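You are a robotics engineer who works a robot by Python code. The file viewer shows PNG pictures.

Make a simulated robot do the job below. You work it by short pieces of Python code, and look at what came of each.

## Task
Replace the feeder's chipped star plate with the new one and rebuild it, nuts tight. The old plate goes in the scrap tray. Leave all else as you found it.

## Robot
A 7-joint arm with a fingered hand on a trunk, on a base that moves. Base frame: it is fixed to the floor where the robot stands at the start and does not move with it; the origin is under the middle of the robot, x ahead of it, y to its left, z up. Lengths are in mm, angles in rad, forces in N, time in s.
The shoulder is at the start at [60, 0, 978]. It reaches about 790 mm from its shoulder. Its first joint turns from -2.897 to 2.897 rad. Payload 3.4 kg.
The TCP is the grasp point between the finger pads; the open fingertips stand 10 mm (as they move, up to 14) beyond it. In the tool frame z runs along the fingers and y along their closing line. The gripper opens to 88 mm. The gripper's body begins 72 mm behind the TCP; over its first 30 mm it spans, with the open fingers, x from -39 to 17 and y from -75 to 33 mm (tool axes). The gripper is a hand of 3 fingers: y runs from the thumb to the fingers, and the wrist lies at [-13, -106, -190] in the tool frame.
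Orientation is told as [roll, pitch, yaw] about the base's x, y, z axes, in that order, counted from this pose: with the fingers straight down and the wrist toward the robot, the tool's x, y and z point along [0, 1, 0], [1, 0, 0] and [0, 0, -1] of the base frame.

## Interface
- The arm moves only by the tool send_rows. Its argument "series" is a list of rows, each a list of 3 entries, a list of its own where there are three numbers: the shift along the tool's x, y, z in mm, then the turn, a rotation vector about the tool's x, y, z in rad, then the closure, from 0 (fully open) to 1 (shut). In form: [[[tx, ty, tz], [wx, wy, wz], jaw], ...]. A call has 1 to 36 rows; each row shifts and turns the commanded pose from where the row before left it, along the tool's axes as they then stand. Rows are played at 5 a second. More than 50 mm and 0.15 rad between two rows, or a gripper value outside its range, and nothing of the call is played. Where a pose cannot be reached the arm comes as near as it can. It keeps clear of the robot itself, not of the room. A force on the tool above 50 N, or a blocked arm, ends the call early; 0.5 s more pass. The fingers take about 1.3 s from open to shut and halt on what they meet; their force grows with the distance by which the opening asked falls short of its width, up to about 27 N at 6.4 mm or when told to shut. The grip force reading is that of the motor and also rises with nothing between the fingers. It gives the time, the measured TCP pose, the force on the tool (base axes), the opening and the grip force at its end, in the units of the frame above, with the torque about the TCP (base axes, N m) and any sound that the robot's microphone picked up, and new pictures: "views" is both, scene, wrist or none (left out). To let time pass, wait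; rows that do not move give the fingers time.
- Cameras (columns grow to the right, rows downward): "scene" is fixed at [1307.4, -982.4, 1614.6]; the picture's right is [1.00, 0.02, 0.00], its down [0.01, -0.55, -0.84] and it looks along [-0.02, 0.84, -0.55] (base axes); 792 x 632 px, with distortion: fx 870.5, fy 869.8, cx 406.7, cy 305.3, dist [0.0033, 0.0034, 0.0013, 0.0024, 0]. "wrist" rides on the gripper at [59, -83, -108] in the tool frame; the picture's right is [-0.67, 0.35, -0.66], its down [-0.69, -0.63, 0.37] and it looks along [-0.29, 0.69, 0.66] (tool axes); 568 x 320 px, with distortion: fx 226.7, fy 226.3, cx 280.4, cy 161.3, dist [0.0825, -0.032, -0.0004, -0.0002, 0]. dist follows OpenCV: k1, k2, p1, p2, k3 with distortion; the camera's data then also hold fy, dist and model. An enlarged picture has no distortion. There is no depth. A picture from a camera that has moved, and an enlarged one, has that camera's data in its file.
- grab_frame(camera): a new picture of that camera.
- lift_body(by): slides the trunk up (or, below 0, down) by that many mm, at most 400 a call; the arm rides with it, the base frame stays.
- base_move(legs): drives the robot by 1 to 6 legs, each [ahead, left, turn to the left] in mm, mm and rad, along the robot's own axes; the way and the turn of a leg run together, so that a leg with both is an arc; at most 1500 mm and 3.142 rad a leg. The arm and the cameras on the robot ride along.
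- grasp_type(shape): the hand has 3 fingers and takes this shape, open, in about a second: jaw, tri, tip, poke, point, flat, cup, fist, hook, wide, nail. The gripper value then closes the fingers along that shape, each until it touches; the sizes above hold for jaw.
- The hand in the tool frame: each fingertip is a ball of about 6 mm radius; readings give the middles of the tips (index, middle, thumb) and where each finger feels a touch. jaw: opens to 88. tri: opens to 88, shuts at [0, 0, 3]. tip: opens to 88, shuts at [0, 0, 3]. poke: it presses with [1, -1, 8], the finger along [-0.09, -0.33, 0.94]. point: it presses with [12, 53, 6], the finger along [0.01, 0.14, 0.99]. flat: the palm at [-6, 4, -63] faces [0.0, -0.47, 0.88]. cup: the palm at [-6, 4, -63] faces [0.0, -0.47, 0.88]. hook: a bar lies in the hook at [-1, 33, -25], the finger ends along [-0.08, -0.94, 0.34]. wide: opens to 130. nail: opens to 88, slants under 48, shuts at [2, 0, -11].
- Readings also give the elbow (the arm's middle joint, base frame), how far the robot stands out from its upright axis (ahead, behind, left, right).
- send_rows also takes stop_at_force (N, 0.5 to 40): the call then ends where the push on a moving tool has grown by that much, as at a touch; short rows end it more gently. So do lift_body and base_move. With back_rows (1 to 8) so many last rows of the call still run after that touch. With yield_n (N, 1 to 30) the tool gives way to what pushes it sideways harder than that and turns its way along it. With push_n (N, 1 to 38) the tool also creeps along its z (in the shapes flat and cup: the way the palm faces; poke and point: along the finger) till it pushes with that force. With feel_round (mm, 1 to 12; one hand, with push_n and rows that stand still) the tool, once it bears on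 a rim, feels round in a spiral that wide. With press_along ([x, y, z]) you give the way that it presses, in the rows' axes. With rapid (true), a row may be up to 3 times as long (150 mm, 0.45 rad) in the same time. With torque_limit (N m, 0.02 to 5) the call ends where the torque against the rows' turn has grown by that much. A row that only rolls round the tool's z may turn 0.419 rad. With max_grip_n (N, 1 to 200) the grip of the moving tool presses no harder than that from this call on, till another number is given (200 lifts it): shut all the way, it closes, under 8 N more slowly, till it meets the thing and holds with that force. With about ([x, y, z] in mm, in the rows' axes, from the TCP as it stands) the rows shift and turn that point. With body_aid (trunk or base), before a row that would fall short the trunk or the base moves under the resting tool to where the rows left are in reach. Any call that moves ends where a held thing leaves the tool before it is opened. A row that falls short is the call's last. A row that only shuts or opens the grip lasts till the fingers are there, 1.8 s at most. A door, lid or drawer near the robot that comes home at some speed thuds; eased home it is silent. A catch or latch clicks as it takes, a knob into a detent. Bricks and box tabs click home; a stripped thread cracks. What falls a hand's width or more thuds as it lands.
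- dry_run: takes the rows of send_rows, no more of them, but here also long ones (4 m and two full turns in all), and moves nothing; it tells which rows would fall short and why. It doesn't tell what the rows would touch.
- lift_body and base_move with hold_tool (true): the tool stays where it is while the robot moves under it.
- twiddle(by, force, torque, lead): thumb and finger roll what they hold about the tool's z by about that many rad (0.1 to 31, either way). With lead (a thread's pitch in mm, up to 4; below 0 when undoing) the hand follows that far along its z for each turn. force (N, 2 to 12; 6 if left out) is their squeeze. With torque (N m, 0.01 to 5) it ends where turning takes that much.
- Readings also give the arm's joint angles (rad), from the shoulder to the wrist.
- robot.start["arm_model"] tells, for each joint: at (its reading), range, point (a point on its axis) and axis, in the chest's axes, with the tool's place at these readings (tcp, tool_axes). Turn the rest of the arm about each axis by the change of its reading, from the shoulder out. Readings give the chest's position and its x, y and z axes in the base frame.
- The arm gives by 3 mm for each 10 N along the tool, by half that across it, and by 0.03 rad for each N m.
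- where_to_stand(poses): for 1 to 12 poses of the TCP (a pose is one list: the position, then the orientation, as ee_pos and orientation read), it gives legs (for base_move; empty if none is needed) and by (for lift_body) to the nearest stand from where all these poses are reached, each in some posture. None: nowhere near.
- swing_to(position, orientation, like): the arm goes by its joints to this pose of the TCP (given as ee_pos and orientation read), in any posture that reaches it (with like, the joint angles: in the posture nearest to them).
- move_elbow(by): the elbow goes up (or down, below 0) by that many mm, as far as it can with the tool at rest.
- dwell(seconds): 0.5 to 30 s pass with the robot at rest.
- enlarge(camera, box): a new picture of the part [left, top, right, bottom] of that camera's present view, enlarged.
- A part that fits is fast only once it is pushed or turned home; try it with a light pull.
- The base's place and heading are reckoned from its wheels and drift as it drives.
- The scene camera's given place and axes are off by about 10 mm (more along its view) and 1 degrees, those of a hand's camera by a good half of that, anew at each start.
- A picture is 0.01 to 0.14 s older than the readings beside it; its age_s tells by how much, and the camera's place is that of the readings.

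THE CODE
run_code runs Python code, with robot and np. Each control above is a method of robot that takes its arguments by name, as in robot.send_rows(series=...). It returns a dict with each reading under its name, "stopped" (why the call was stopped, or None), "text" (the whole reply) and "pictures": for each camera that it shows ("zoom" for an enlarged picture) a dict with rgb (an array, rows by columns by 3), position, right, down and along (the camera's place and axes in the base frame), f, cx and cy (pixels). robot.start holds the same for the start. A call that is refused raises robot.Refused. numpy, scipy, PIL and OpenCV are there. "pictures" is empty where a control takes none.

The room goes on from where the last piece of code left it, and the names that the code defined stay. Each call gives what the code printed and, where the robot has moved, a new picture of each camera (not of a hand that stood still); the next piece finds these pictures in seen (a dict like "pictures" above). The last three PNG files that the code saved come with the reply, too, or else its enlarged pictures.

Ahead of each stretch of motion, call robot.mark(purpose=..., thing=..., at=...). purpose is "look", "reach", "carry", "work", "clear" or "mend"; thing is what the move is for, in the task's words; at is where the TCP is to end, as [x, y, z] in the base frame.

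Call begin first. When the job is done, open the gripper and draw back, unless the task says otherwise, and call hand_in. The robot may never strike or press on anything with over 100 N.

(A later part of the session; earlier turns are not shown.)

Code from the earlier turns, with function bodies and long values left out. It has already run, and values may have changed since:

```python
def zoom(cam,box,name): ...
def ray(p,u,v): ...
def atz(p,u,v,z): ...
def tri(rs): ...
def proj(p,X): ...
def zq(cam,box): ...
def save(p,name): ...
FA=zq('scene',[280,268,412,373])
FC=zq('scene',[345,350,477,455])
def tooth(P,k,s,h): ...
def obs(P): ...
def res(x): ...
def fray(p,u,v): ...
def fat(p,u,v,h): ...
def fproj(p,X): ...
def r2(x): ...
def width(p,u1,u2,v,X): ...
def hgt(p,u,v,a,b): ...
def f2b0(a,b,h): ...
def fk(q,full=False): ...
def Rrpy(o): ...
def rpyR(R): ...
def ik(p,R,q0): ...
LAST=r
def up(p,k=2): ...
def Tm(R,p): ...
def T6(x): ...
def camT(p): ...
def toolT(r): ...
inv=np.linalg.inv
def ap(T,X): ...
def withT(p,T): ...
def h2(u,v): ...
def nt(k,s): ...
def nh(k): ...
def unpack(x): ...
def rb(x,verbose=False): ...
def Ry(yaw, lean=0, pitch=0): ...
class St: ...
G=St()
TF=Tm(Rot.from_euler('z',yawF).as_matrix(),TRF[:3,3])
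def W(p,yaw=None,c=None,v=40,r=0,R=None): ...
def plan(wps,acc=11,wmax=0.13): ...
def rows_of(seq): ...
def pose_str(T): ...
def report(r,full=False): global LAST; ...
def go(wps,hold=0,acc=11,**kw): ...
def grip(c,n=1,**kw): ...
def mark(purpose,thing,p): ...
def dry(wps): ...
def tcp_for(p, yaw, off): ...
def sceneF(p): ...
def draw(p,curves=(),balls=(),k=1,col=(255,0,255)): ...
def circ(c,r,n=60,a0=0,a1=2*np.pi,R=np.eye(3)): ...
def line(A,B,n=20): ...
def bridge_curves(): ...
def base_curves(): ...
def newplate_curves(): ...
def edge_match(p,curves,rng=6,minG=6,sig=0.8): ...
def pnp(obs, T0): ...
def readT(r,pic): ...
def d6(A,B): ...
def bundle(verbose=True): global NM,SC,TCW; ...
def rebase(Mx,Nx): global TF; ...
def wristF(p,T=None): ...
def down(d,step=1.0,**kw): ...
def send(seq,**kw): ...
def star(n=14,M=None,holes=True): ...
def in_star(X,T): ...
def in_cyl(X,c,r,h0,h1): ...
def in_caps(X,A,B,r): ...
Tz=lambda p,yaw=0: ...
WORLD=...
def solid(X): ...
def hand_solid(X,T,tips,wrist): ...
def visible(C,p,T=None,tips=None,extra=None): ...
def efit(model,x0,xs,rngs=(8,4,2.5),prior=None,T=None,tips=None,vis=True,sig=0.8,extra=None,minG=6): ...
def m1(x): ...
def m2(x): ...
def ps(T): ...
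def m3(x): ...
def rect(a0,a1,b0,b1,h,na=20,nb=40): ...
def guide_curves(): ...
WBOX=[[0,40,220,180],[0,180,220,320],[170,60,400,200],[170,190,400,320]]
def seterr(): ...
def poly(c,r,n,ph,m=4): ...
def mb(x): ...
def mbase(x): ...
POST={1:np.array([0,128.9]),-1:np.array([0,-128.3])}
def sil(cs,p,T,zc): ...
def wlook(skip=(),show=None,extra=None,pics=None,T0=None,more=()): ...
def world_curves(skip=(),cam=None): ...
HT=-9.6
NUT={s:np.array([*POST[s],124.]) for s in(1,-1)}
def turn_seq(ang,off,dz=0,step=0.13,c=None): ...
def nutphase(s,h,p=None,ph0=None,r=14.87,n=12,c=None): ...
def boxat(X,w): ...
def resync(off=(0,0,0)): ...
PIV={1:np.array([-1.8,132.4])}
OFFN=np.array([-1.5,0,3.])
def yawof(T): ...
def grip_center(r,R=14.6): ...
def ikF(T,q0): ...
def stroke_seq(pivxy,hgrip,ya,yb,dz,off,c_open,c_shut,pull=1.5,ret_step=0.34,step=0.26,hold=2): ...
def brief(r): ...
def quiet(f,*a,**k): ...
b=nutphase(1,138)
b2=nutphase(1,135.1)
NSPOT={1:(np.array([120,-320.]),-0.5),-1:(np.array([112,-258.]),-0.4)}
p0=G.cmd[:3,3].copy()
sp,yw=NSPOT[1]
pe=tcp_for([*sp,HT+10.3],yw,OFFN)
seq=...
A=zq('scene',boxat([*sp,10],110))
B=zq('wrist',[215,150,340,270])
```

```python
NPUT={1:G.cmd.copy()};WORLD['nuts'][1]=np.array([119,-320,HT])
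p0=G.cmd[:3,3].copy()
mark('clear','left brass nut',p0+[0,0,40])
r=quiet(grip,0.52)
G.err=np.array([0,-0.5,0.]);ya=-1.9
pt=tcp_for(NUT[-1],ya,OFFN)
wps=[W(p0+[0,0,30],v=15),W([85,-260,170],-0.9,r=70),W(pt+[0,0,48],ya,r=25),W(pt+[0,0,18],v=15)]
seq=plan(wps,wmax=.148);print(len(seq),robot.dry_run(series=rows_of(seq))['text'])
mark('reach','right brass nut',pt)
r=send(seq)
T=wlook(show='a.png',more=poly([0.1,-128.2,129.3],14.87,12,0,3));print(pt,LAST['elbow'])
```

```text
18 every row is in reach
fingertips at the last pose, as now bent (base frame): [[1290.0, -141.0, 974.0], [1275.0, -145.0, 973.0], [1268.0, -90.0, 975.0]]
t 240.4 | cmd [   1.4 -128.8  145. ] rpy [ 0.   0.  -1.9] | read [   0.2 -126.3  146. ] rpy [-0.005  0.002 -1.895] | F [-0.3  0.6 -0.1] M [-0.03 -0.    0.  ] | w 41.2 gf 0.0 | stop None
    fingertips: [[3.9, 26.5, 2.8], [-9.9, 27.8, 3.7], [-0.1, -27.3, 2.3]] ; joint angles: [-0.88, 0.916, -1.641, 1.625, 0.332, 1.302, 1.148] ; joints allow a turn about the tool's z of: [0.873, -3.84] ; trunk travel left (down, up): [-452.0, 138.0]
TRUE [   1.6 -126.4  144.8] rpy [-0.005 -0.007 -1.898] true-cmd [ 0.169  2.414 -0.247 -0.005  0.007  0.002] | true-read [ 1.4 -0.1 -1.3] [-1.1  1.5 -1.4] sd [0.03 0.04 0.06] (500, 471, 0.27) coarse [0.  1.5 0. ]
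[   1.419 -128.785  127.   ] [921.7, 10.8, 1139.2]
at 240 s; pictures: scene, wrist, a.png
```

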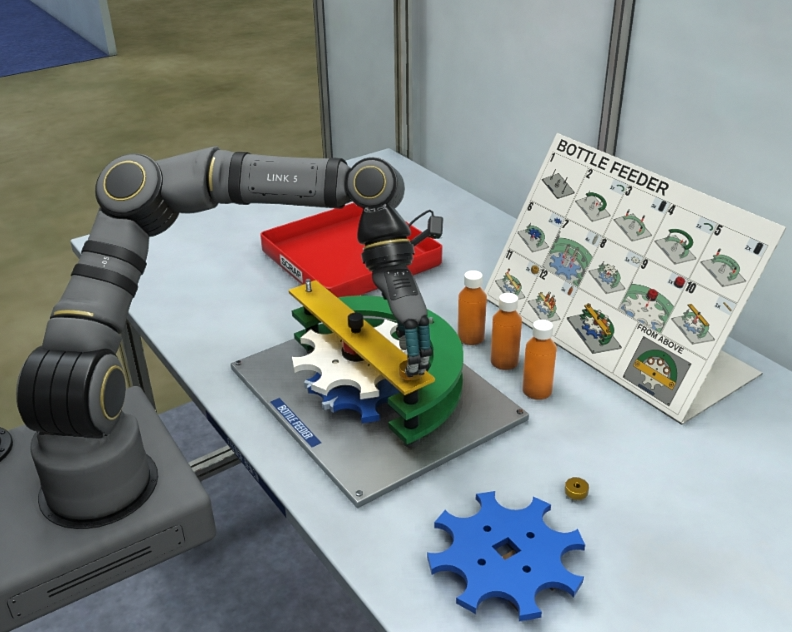

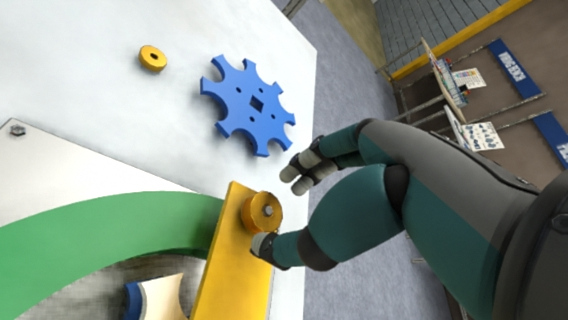

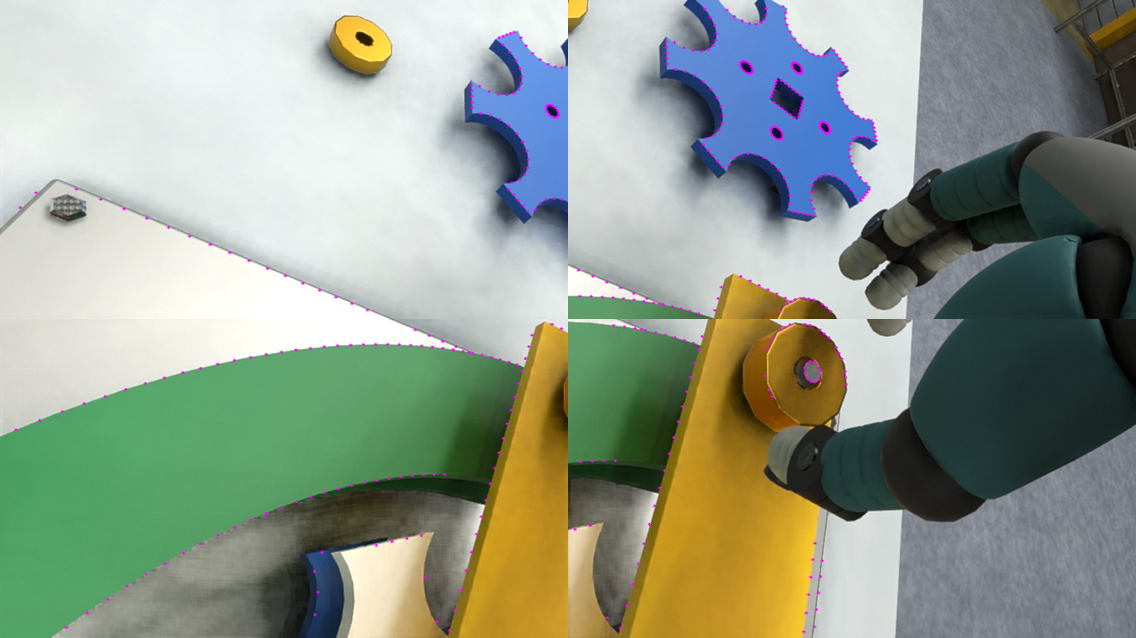

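```python
seterr()
pg=pt-G.err+Ry(ya)@[0,-1.3,0]
r=go([W(pg,c=0.55,v=8)])
r=grip(1.0,max_grip_n=200);gc=grip_center(r);print('centre',gc)
piv=np.array([gc[0],gc[1],3.]);PIV[-1]=ap(G.cmd,piv)[:2]
mark('work','right brass nut',pg)
r=send(turn_seq(0.8,piv,step=0.1))
print(PIV[-1],nutphase(-1,129.4))
A=zq('scene',boxat([*POST[-1],125],80));B=zq('wrist',[215,150,340,270]);save(A,'a.png');save(up(B),'b.png')
```

```text
t 241.3 | cmd [   1.7 -130.   127.2] rpy [ 0.   0.  -1.9] | read [   2.7 -129.2  128.1] rpy [-0.005  0.002 -1.895] | F [ 0.2  0.7 -0.1] M [0.01 0.03 0.01] | w 39.8 gf 0.1 | stop None
    fingertips: [[4.9, 25.7, 2.3], [-9.7, 25.9, 2.8], [0.0, -27.7, 2.0]] ; joint angles: [-0.876, 0.932, -1.613, 1.66, 0.346, 1.262, 1.159] ; joints allow a turn about the tool's z of: [1.047, -4.014] ; trunk travel left (down, up): [-452.0, 138.0]
t 242.9 | cmd [   1.7 -130.   127.2] rpy [ 0.   0.  -1.9] | read [   3.3 -129.2  127.9] rpy [-0.003  0.002 -1.892] | F [ 1.8 -1.3 -0.1] M [-0.02  0.03  0.11] | w 19.8 gf 27.1 | stop None
    mean force: [0.73, -0.45, -0.06] ; fingertips: [[4.7, 15.3, 2.8], [-9.6, 16.0, 3.0], [-0.1, -18.2, 1.5]] ; touch: [[4.5, 13.2, 2.6], [-8.9, 12.6, 3.0], [0.4, -14.1, 2.2]] ; joint angles: [-0.876, 0.932, -1.613, 1.66, 0.347, 1.26, 1.157] ; joints allow a turn about the tool's z of: [1.047, -4.014] ; trunk travel left (down, up): [-452.0, 138.0]
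centre [-2.864 -0.364 17.547]
t 245.3 | cmd [   1.8 -127.7  127.2] rpy [ 0.   0.  -1.1] | read [   2.5 -128.   127.9] rpy [ 0.    -0.002 -1.1  ] | F [ 8.9 -3.   0.3] M [-0.07 -0.01 -0.09] | w 18.5 gf 26.8 | stop None
    fingertips: [[0.0, 15.0, 2.1], [-10.5, 14.8, 3.1], [6.5, -15.1, 0.2]] ; touch: [[0.3, 12.0, 2.0], [-9.0, 12.0, 3.0], [5.3, -12.4, 1.4]] ; joint angles: [-1.216, 0.538, -1.742, 1.993, 0.237, 0.7, 0.517] ; joints allow a turn about the tool's z of: [1.745, -3.142] ; trunk travel left (down, up): [-452.0, 138.0]
[  -0.921 -128.698] (array([129.443,   0.106,   0.065,  -0.041]), (41, 31, 0.25))
at 245 s; pictures: scene, wrist, a.png, b.png
```

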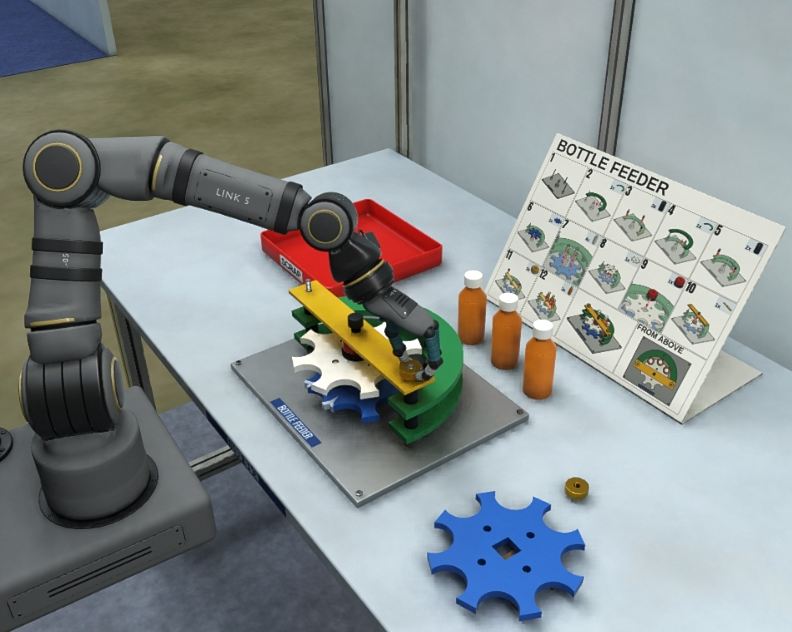

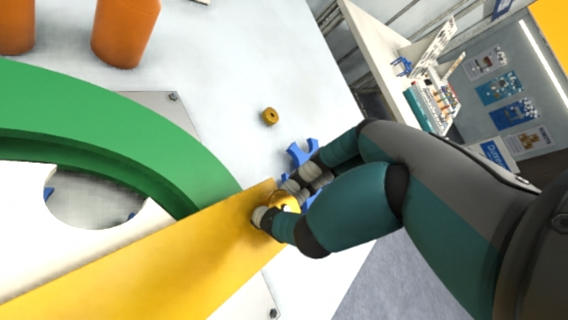

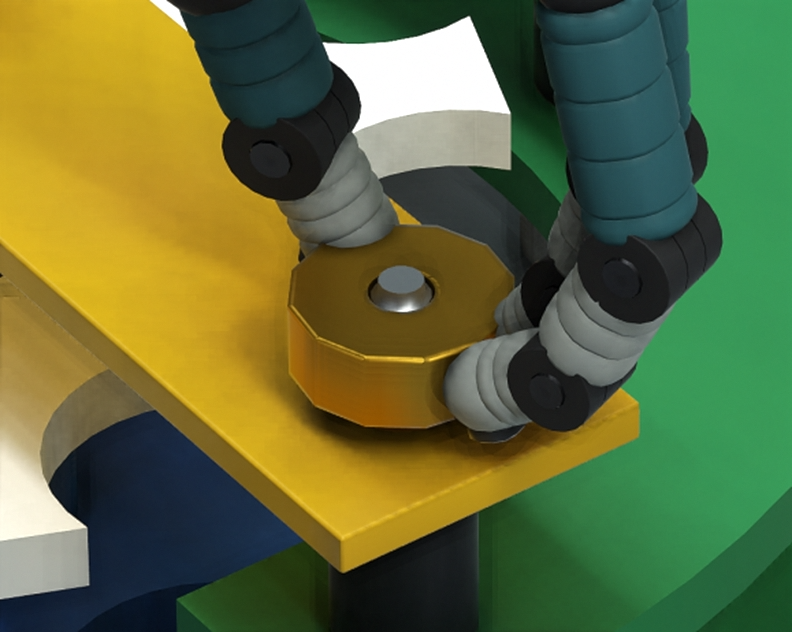

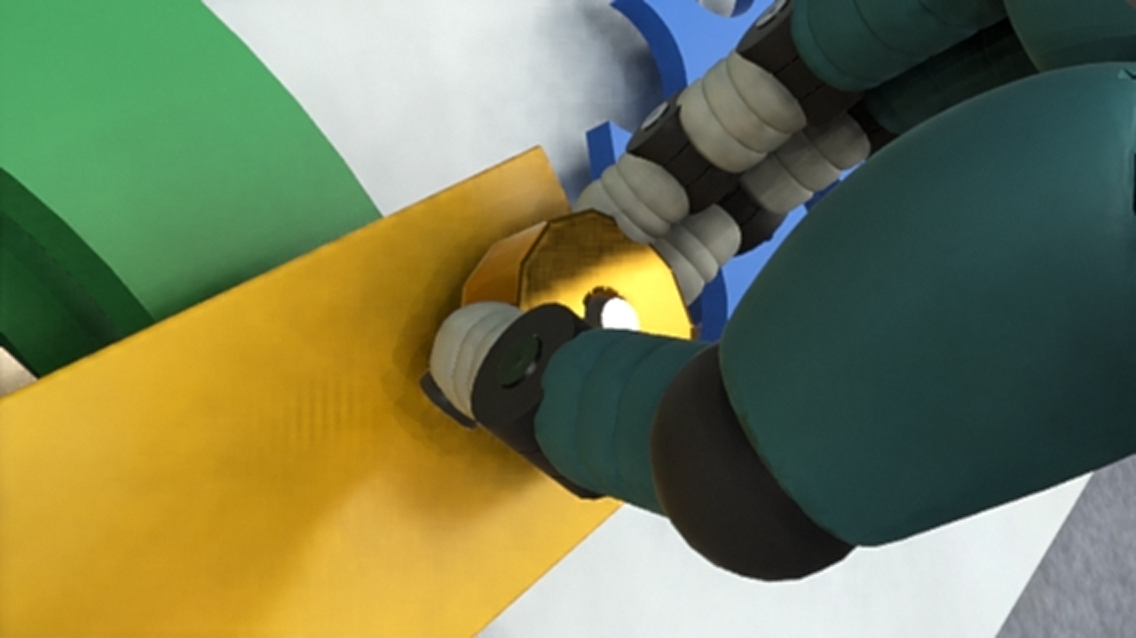

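```python
print(nutphase(-1,129.4,p=FC)); print(nutphase(1,129.4,p=FA))
T=wlook()
print(ap(inv(T),[*POST[-1],124]))
```

```text
(array([129.485,   0.01 ,   0.048,  -0.037]), (55, 48, 0.32))
(array([129.489,  -0.001,  -0.022,   0.007]), (60, 50, 0.32))
TRUE [   3.7 -127.7  126.6] rpy [-0.001 -0.004 -1.098] true-cmd [ 1.922  0.023 -0.61  -0.004 -0.001  0.002] | true-read [ 1.2  0.3 -1.3] [-1.5 -0.1 -0.1] sd [0.03 0.05 0.11] (221, 193, 0.21) coarse [ 0.  -1.5  0. ]
[-3.581 -1.171  2.635]
at 245 s; pictures: 228_zoom.png, 229_zoom.png, 230_zoom.png
```

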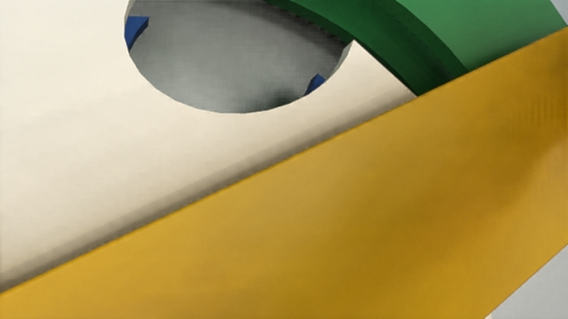

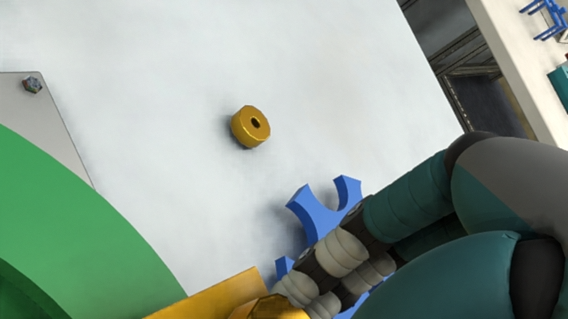

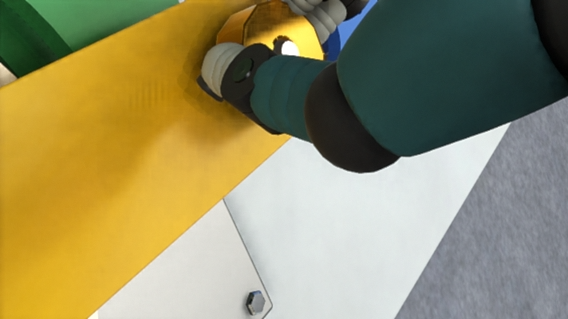

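```python
r=grip(0.55)
T=wlook();seterr()
nt_=ap(inv(T),[*POST[-1],124]);print(nt_)
pg=G.cmd[:3,3]+G.cmd[:3,:3]@(nt_-np.array([0.5,1.0,3.0]))
r=go([W(pg,v=5)]);r=grip(1.0);gc=grip_center(r);print('centre',gc)
piv=np.array([0.0,gc[1],3.]);PIV[-1]=ap(G.cmd,piv)[:2]
r=send(turn_seq(0.6,piv,step=0.1))
print(PIV[-1],nutphase(-1,129.4))
A=zq('scene',boxat([*POST[-1],125],80));B=zq('wrist',[215,150,340,270]);save(A,'a.png');save(up(B),'b.png')
```

```text
t 247.5 | cmd [   1.8 -127.7  127.2] rpy [ 0.   0.  -1.1] | read [   2.5 -126.6  126.9] rpy [ 0.001 -0.001 -1.095] | F [-0.9  1.3 -0.3] M [-0.02 -0.04 -0.03] | w 39.8 gf 0.1 | stop None
    mean force: [4.35, 5.0, -0.39] ; fingertips: [[5.0, 26.5, 3.4], [-8.6, 25.7, 3.4], [-0.1, -26.9, 2.6]] ; joint angles: [-1.216, 0.536, -1.74, 1.993, 0.236, 0.698, 0.515] ; joints allow a turn about the tool's z of: [1.745, -3.142] ; trunk travel left (down, up): [-452.0, 138.0]
TRUE [   3.4 -127.1  127.4] rpy [-0.001 -0.005 -1.094] true-cmd [ 1.64   0.577  0.153 -0.005 -0.002  0.006] | true-read [ 1.  -0.5  0.5] [-0.3  0.3 -1.8] sd [0.05 0.05 0.08] (226, 205, 0.19) coarse [ 0.75 -1.5   0.  ]
[-3.58  -0.568  3.4  ]
t 248.2 | cmd [  -2.6 -128.2  126.8] rpy [ 0.   0.  -1.1] | read [  -4.6 -127.6  127.1] rpy [-0.004  0.004 -1.096] | F [ 0.3  0.  -1.1] M [-0.01  0.02  0.02] | w 39.7 gf 0.0 | stop None
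    fingertips: [[5.0, 26.5, 3.4], [-8.6, 25.7, 3.4], [-0.1, -26.9, 2.6]] ; joint angles: [-1.25, 0.531, -1.777, 2.014, 0.234, 0.698, 0.504] ; joints allow a turn about the tool's z of: [1.92, -3.142] ; trunk travel left (down, up): [-452.0, 138.0]
t 249.6 | cmd [  -2.6 -128.2  126.8] rpy [ 0.   0.  -1.1] | read [  -5.  -127.3  126.6] rpy [-0.004  0.004 -1.096] | F [-1.4  0.7 -0.4] M [-0.04 -0.01 -0.01] | w 22.4 gf 18.6 | stop None
    mean force: [0.2, -0.58, 0.06] ; fingertips: [[4.8, 19.5, 2.7], [-10.0, 15.1, 3.1], [0.5, -15.6, 1.9]] ; touch: [[5.0, 15.9, 2.6], [-7.0, 11.5, 3.0], [-0.1, -11.9, 2.1]] ; joint angles: [-1.248, 0.531, -1.777, 2.016, 0.234, 0.7, 0.504] ; joints allow a turn about the tool's z of: [1.92, -3.142] ; trunk travel left (down, up): [-452.0, 138.0]
centre [ 1.222  2.263 17.344]
t 251.5 | cmd [  -3.5 -129.1  126.8] rpy [ 0.   0.  -0.5] | read [  -3.2 -128.7  126.9] rpy [-0.003 -0.002 -0.496] | F [-0.3 -2.2 -0.5] M [-0.02 -0.04 -0.01] | w 18.9 gf 27.2 | stop None
    fingertips: [[6.9, 18.6, 3.9], [-9.1, 15.1, 3.0], [-2.9, -14.7, 1.9]] ; touch: [[7.1, 15.6, 3.1], [-7.1, 13.3, 3.2], [-3.8, -9.2, 3.2]] ; joint angles: [-1.681, 0.194, -2.21, 2.091, 0.34, 0.534, -0.271] ; joints allow a turn about the tool's z of: [2.443, -2.618] ; trunk travel left (down, up): [-452.0, 138.0]
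[  -1.524 -130.194] (array([129.652,   0.344,   0.065,  -0.052]), (40, 38, 0.29))
at 252 s; pictures: scene, wrist, a.png, b.png
```

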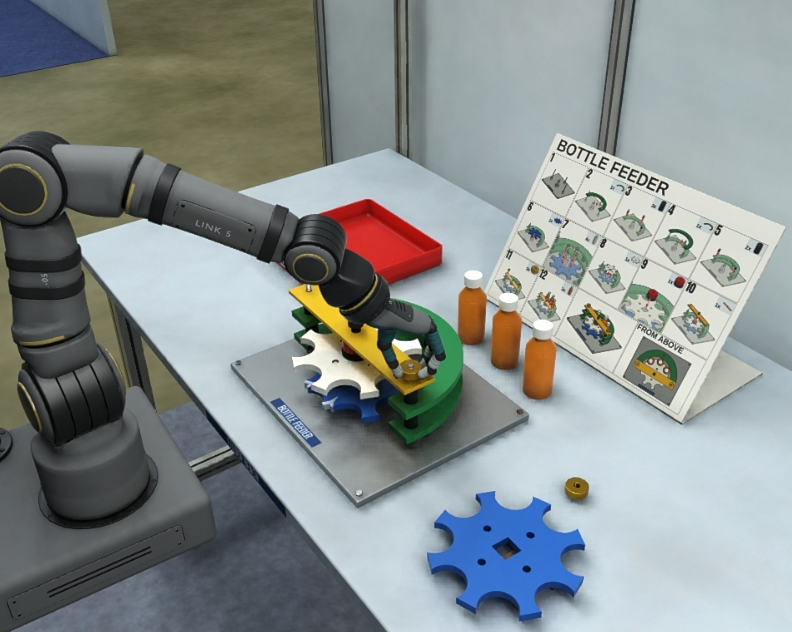

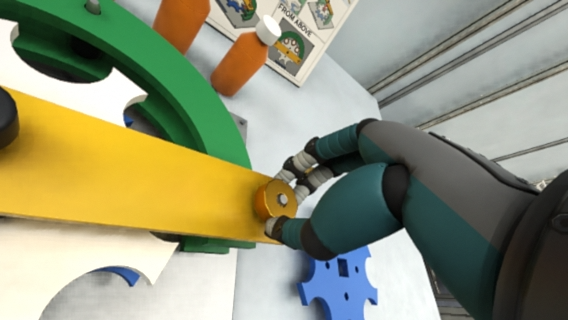

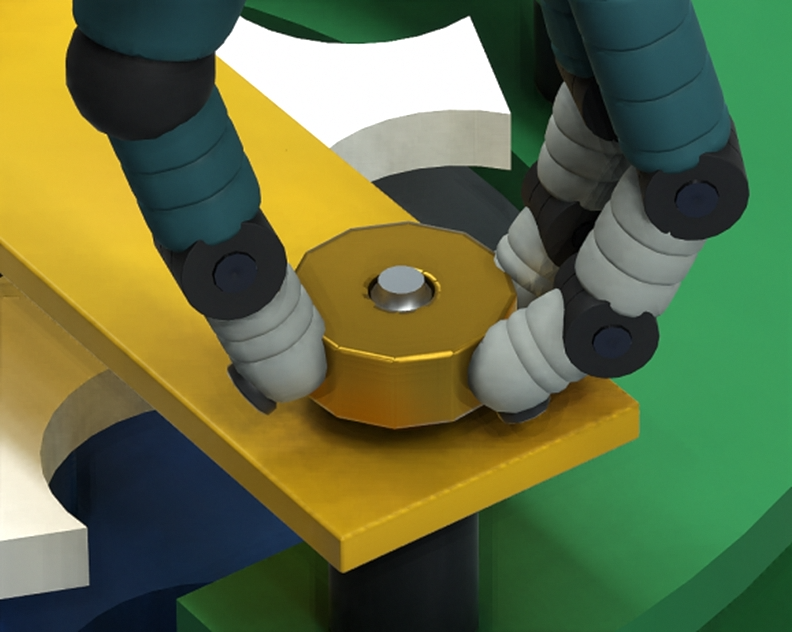

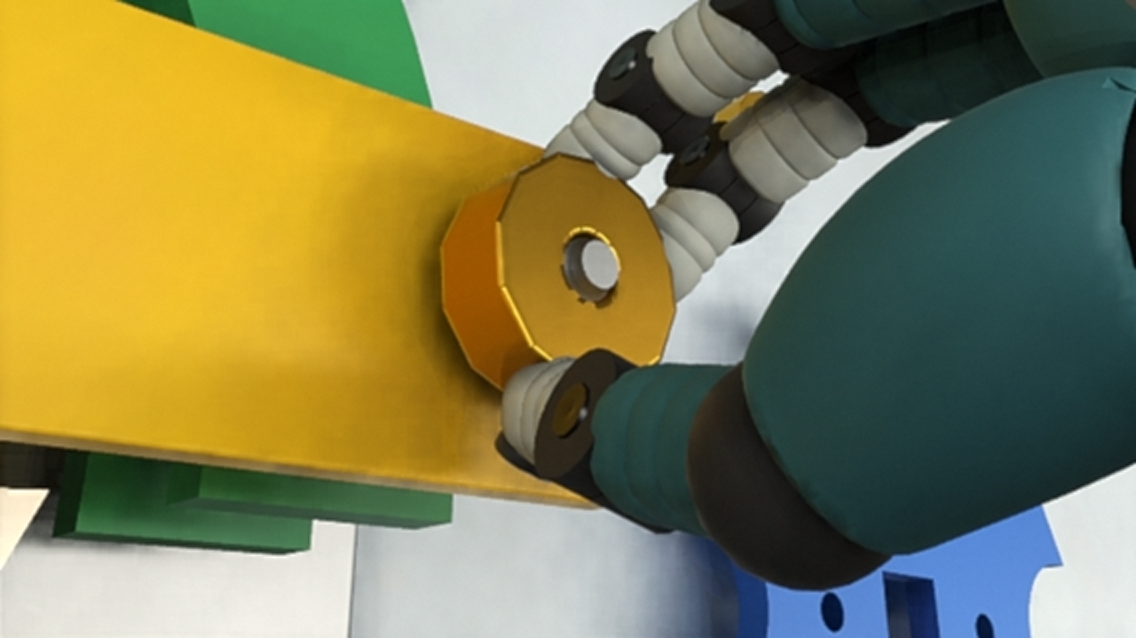

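```python
seq=turn_seq(1.7,[1.0,2.3,3],dz=.35,step=.14)
print(robot.dry_run(series=rows_of(seq))['text'])
r=send(seq,max_grip_n=10)
print(grip_center(r),ap(G.cmd,[*grip_center(r)[:2],3]),nutphase(-1,130),r['elbow'])
T=wlook()
```

```text
every row is in reach
fingertips at the last pose, as now bent (base frame): [[1265.0, -103.0, 956.0], [1281.0, -103.0, 956.0], [1283.0, -132.0, 957.0]]
t 254.8 | cmd [  -0.9 -131.8  127.2] rpy [0.  0.  1.2] | read [   0.1 -130.8  126.7] rpy [-0.001 -0.007  1.203] | F [ 6.  -1.6  1.1] M [-0.   -0.04 -0.02] | w 21.5 gf 9.8 | stop None
    fingertips: [[5.0, 19.4, 2.9], [-9.1, 15.1, 3.0], [-0.7, -14.6, 2.1]] ; touch: [[5.3, 15.9, 3.5], [-7.3, 12.9, 2.6], [-1.8, -10.7, 2.0]] ; joint angles: [-1.817, -0.63, -2.159, 1.405, 0.14, 1.424, -1.698] ; joints allow a turn about the tool's z of: [4.189, -0.873] ; trunk travel left (down, up): [-452.0, 138.0]
[ 1.634  2.603 16.822] [  -1.494 -128.822  124.197] (array([130.006,   0.357,   0.127,  -0.086]), (27, 17, 0.78)) [1014.2, -280.3, 1177.8]
TRUE [   0.6 -132.4  127.6] rpy [-0.005 -0.009  1.201] true-cmd [ 1.525 -0.569  0.386  0.007 -0.008  0.001] | true-read [ 0.5 -1.6  0.8] [-1.8  0.5  0.5] sd [0.04 0.04 0.07] (384, 375, 0.25) coarse [-1.5 -1.5  1.5]
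at 255 s; pictures: scene, wrist, 247_zoom.png, 248_zoom.png, 249_zoom.png
```

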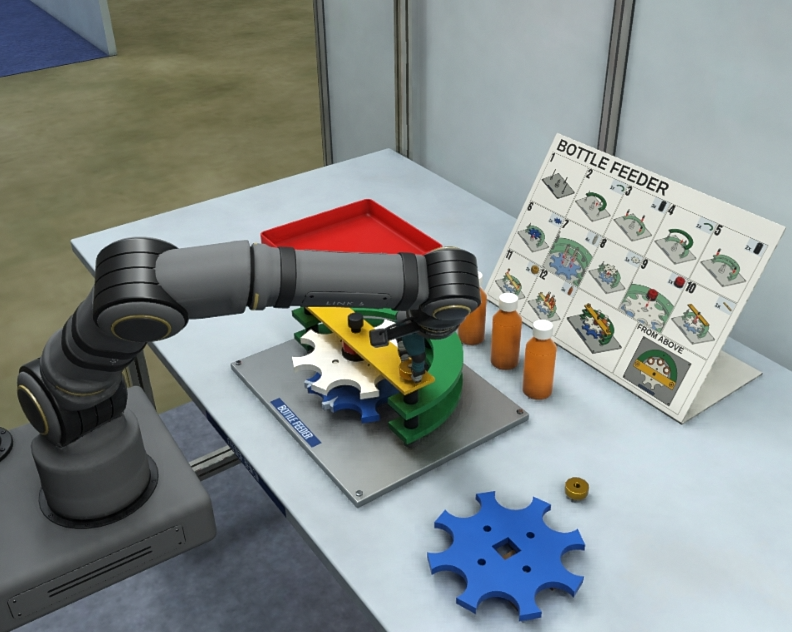

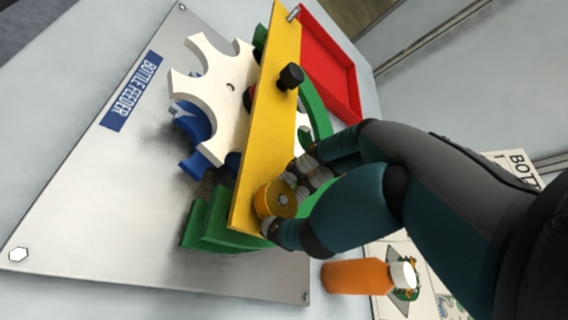

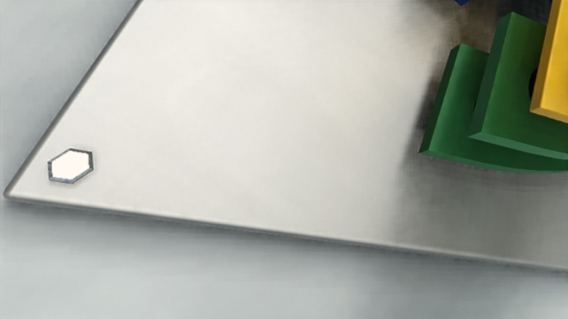

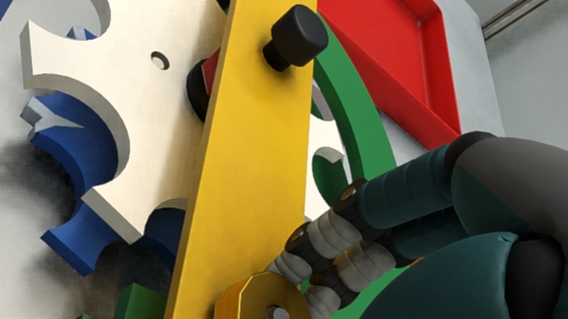

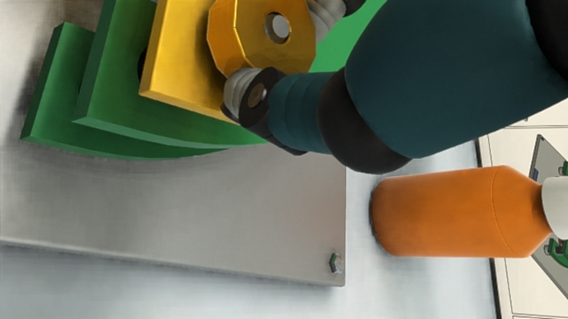

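```python
PIV[-1]=np.array([-0.6,-129.1]);OFFN=np.array([-1.0,0,3.]);hn=130.0
def zread():
    A_,B_=readT(LAST,zq('wrist',WBOX[0]));return (A_[2,3]+B_[2,3])/2
for i in range(5):
    sq=stroke_seq(PIV[-1],hn-5.3,-2.25,1.6,0.766,OFFN,0.54,0.8,pull=0)
    if i==0: print(len(sq),robot.dry_run(series=rows_of(sq))['text'])
    r=quiet(send,sq)
    b=nutphase(-1,hn+0.76)
    print(i,brief(r),grip_center(r).round(1),b,'z',G.cmd[2,3].round(1),zread().round(1),r['joint angles'])
    rise=b[0][0]-hn;hn=b[0][0]
    if r['stopped'] or not 0.4<rise<1.2: break
A=zq('scene',boxat([*POST[-1],125],80));B=zq('wrist',[215,150,340,270]);save(A,'a.png');save(up(B),'b.png')
```

```text
30 every row is in reach
fingertips at the last pose, as now bent (base frame): [[1258.0, -105.0, 957.0], [1272.0, -100.0, 957.0], [1284.0, -129.0, 958.0]]
0 t 264.1 F [-3.5  0.2  1.6] Mz -0.05 w 21.5 gf 10.0 [-3.4  0.3 18.3] (array([130.718,   0.521,   0.107,  -0.064]), (32, 23, 0.56)) z 128.5 128.4 [-1.962, -0.785, -2.129, 1.201, -0.033, 1.696, -1.899]
1 t 273.5 F [ 2.2 -0.1  0.5] Mz -0.02 w 23.7 gf 8.8 [-2.4 -0.3 18.2] (array([131.428,   0.061,   0.076,  -0.052]), (25, 18, 0.4)) z 129.2 130.2 [-1.965, -0.785, -2.133, 1.194, -0.03, 1.705, -1.897]
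2 t 282.4 F [4.8 0.4 0.2] Mz -0.05 w 21.0 gf 9.7 [-1.   0.6 17.7] (array([132.144,   0.096,   0.071,  -0.045]), (28, 15, 0.91)) z 129.9 131.3 [-1.972, -0.775, -2.143, 1.19, -0.023, 1.71, -1.908]
3 t 292.0 F [4.6 0.5 1. ] Mz -0.04 w 20.9 gf 9.2 [-1.4 -0.3 18.2] (array([132.916,  -0.046,   0.055,  -0.04 ]), (25, 20, 0.28)) z 130.6 131.8 [-1.969, -0.778, -2.135, 1.185, -0.024, 1.714, -1.906]
4 t 301.5 F [ 6.1 -2.5  0.7] Mz 0.00 w 22.4 gf 9.7 [ 0.2  0.5 17.6] (array([133.731,   0.193,   0.122,  -0.068]), (30, 25, 0.47)) z 131.4 134.2 [-1.96, -0.787, -2.11, 1.185, -0.038, 1.71, -1.89]
at 302 s; pictures: scene, wrist, a.png, b.png
```

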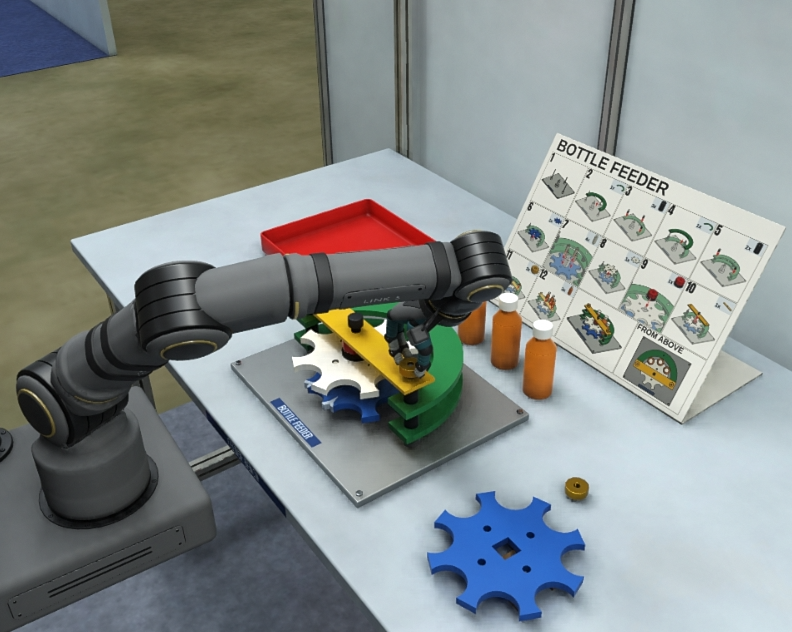

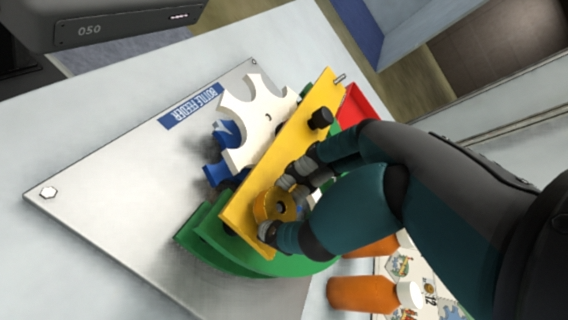

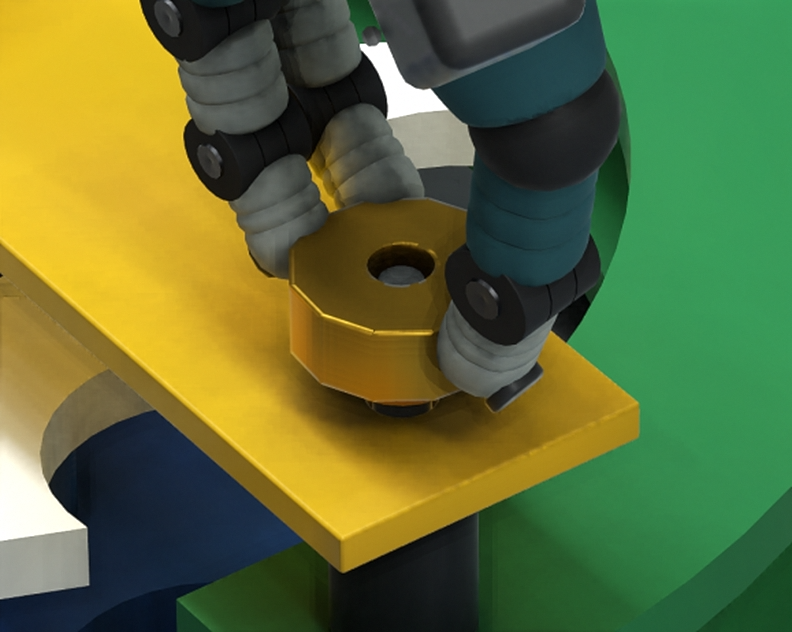

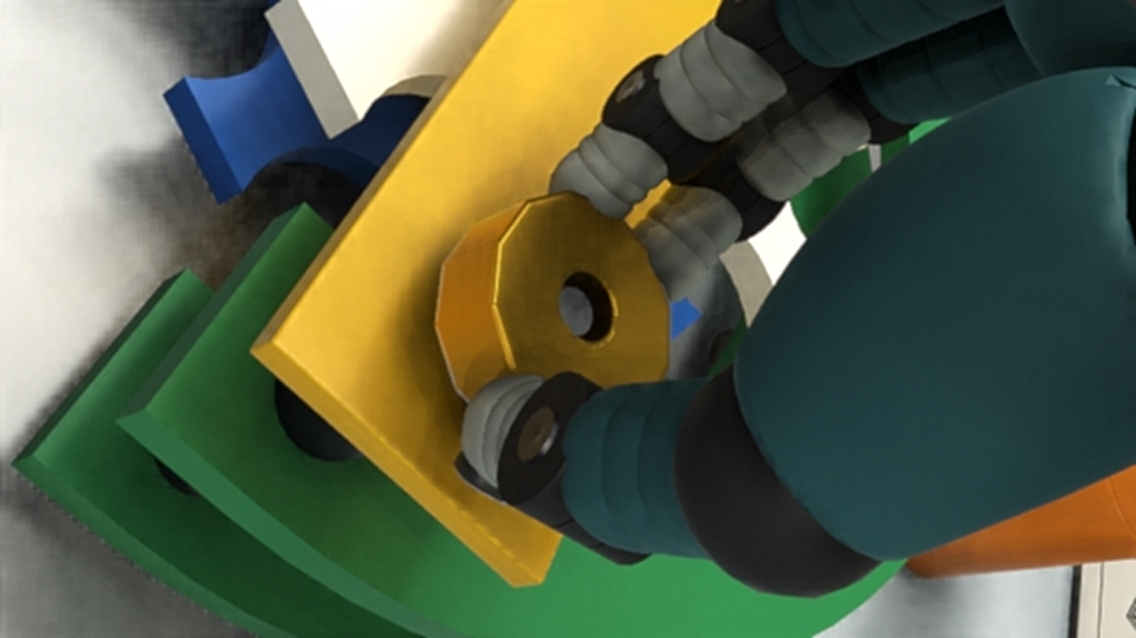

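```python
def resync(off=(0,0,0),rot=False):
    A_,B_=readT(LAST,zq('wrist',WBOX[0]));F=TF[:3,:3].T@np.array(LAST.get('mean force',LAST['ft_force']))
    p=(A_[:3,3]+B_[:3,3])/2-F*[.15,.15,.3]+off
    print('resync',(p-G.cmd[:3,3]).round(1),'rot',d6(A_,G.cmd)[3:].round(3))
    G.cmd[:3,3]=p
    if rot: G.cmd[:3,:3]=A_[:3,:3]
T=wlook()
resync([-0.7,0,0])
r=quiet(send,stroke_seq(PIV[-1],hn-5.6,-2.3,1.62,0.78,OFFN,0.54,0.8,pull=2.5,hold=3))
b=nutphase(-1,hn+0.78);b2=nutphase(-1,hn+3);print(brief(r),grip_center(r).round(1),b,b2,'z',G.cmd[2,3].round(1),zread().round(1))
A=zq('scene',boxat([*POST[-1],125],80));B=zq('wrist',[215,150,340,270]);save(A,'a.png');save(up(B),'b.png')
```

```text
TRUE [  -0.6 -129.1  133.8] rpy [-0.01  -0.006  1.605] true-cmd [ 1.014  0.038  2.384  0.006 -0.01   0.005] | true-read [ 0.3 -1.3 -0.4] [-1.   0.3 -0.4] sd [0.05 0.04 0.1 ] (358, 321, 0.25) coarse [-1.5 -1.5  1.5]
resync [-0.3  1.   2.6] rot [ 0.008 -0.007  0.007]
t 311.3 F [ 4.2  1.3 -1.1] Mz 0.02 w 23.2 gf 9.6 [-0.6 -0.5 17.2] (array([134.675,   0.062,  -0.157,   0.102]), (23, 16, 0.44)) (array([136.73 ,   0.022,   0.001,  -0.004]), (10, 7, 0.24)) z 134.4 134.0
at 311 s; pictures: scene, wrist, a.png, b.png
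```

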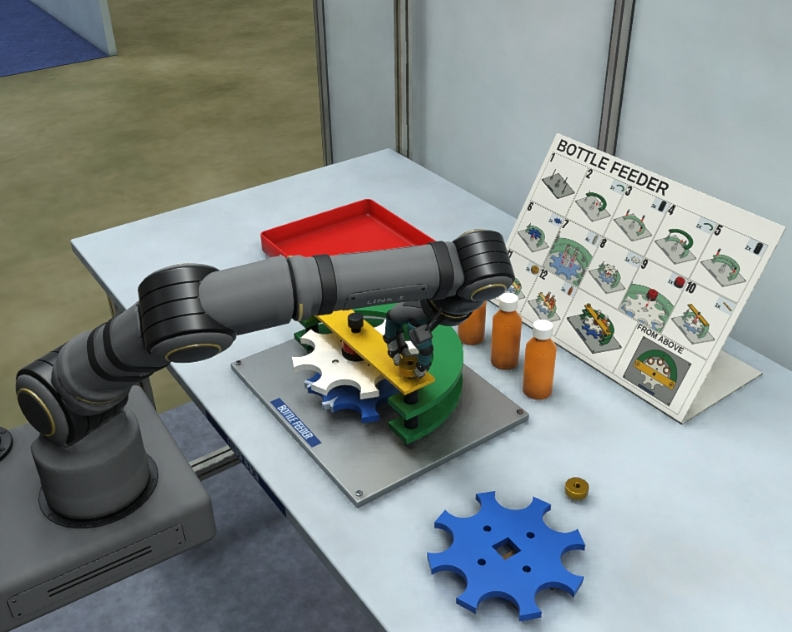

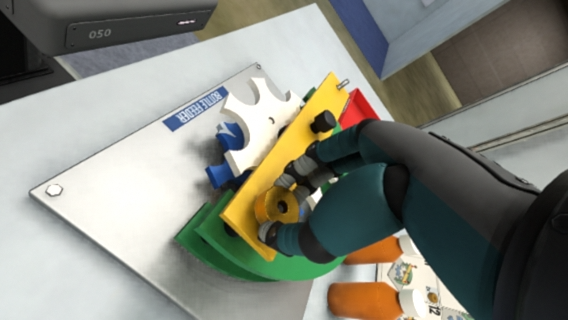

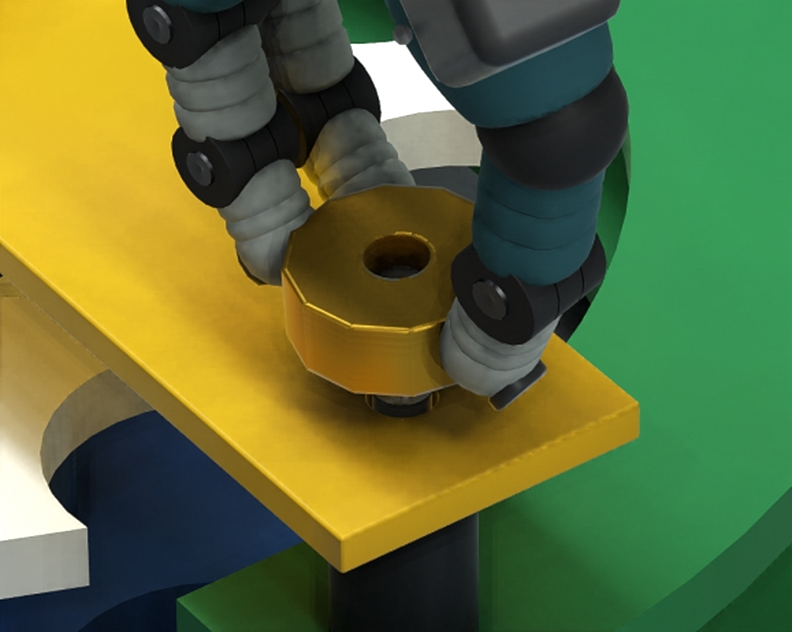

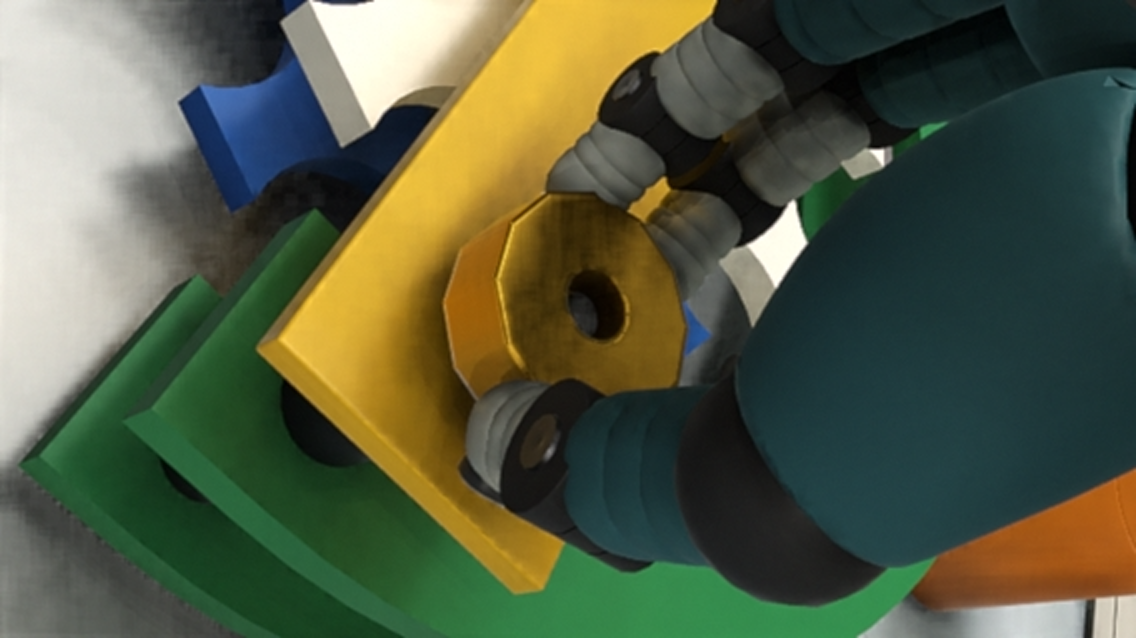

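```python
r=go([W(G.cmd[:3,3]+[1.5,0.4,3.5],v=2)],hold=3)
b=nutphase(-1,138);b2=nutphase(-1,134.7);print(b,b2)
A=zq('scene',boxat([*POST[-1],125],80));save(A,'a.png')
```

```text
t 312.7 | cmd [  -0.1 -128.7  137.9] rpy [0.   0.   1.62] | read [  -1.4 -127.8  136.9] rpy [ 0.003 -0.007  1.639] | F [ 3.9  1.7 -2.6] M [-0.02 -0.02 -0.01] | w 22.9 gf 10.2 | stop None
    mean force: [1.37, 3.12, -1.93] ; fingertips: [[4.8, 16.0, 3.2], [-10.9, 15.2, 2.6], [0.5, -18.9, 2.4]] ; touch: [[4.8, 12.9, 2.7], [-7.5, 13.0, 3.2], [0.8, -14.9, 2.7]] ; joint angles: [-1.974, -0.813, -2.091, 1.154, -0.068, 1.745, -1.892] ; joints allow a turn about the tool's z of: [4.538, -0.349] ; trunk travel left (down, up): [-452.0, 138.0]
(array([137.48 ,  -0.04 ,  -0.075,   0.056]), (37, 31, 0.44)) (array([135.078,   0.19 ,   0.055,  -0.035]), (7, 4, 0.31))
at 313 s; pictures: scene, wrist, a.png
```

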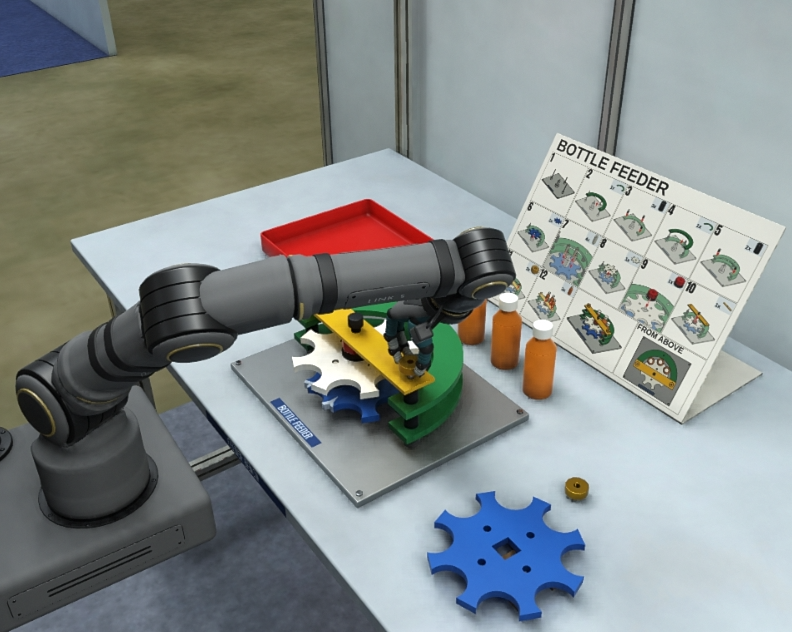

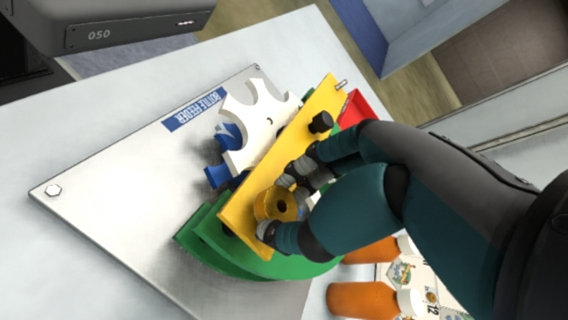

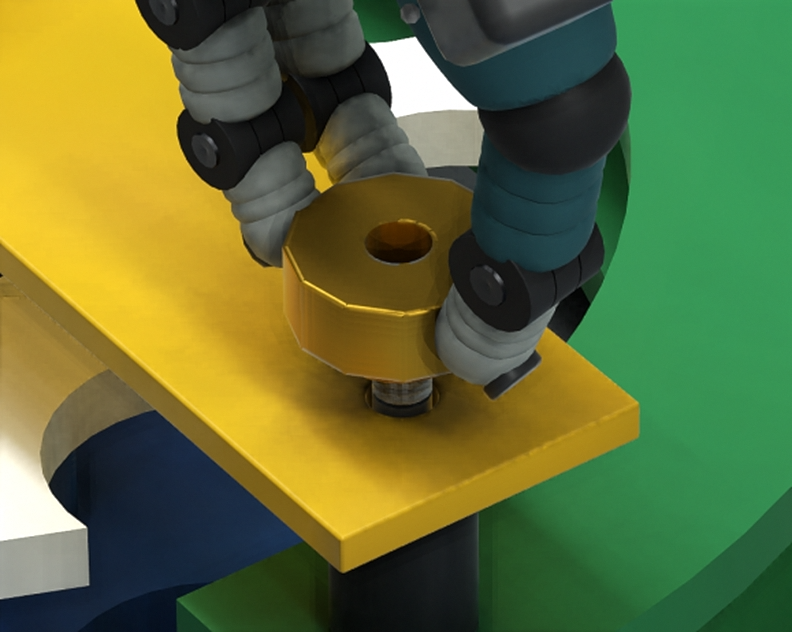

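```python
sp,yw=NSPOT[-1];pe=tcp_for([*sp,HT+10.3],yw,OFFN)
mark('carry','right brass nut',pe)
p0=G.cmd[:3,3].copy()
wps=[W(p0+[0.5,1,14],v=6),W(p0+[0,0,40],1.2,r=15,v=20),W([30,-165,175],-0.1,r=30),W([pe[0]-5,pe[1]+5,130],yw,r=50),W(pe+[0,0,25],v=30),W(pe+[0,0,6],v=10)]
seq=plan(wps,wmax=0.148)
print(len(seq),robot.dry_run(series=rows_of(seq))['text'])
```

```text
26 every row is in reach
fingertips at the last pose, as now bent (base frame): [[1456.0, -142.0, 837.0], [1458.0, -157.0, 837.0], [1423.0, -155.0, 839.0]]
at 313 s; pictures: scene, wrist
```

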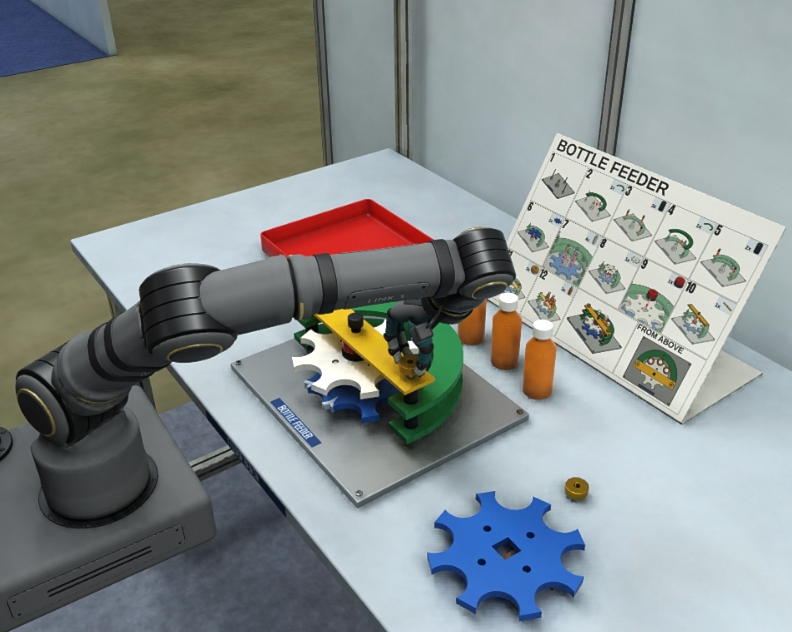

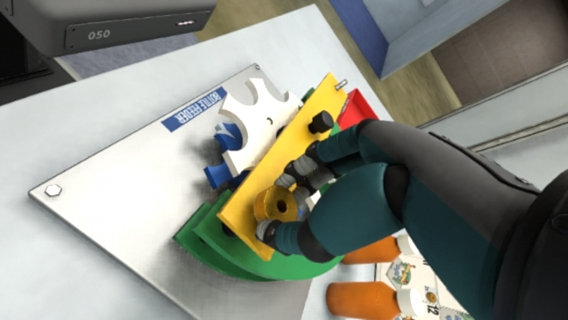

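```python
wps=[W(p0+[0.5,1,14],v=6),W(p0+[0,0,40],1.2,r=15,v=20),W([30,-165,175],-0.1,r=30),W([pe[0]-5,pe[1]+5,140],yw,r=50),W(pe+[0,0,55],v=30)]
r=send(plan(wps,wmax=0.148));print(ap(inv(TF),r['elbow']))
resync(rot=True)
```

```text
t 317.7 | cmd [ 112.4 -257.1   58.7] rpy [ 0.   0.  -0.4] | read [ 113.3 -255.2   58. ] rpy [-0.     0.003 -0.386] | F [ 0.  -0.3 -1.2] M [-0.01 -0.    0.02] | w 22.6 gf 10.1 | stop None
    fingertips: [[4.8, 16.0, 3.2], [-9.5, 15.1, 3.0], [-1.5, -19.6, 2.8]] ; touch: [[4.6, 12.7, 2.8], [-7.3, 11.7, 3.2], [-1.7, -14.6, 1.6]] ; joint angles: [-1.988, -0.778, -2.272, 1.374, -0.696, 0.623, 0.155] ; joints allow a turn about the tool's z of: [1.571, -1.047] ; trunk travel left (down, up): [-452.0, 138.0]
[-276.475 -119.287  318.549]
resync [1.8 1.7 0.1] rot [0.001 0.003 0.014]
at 318 s; pictures: scene, wrist, 290_zoom.png
```

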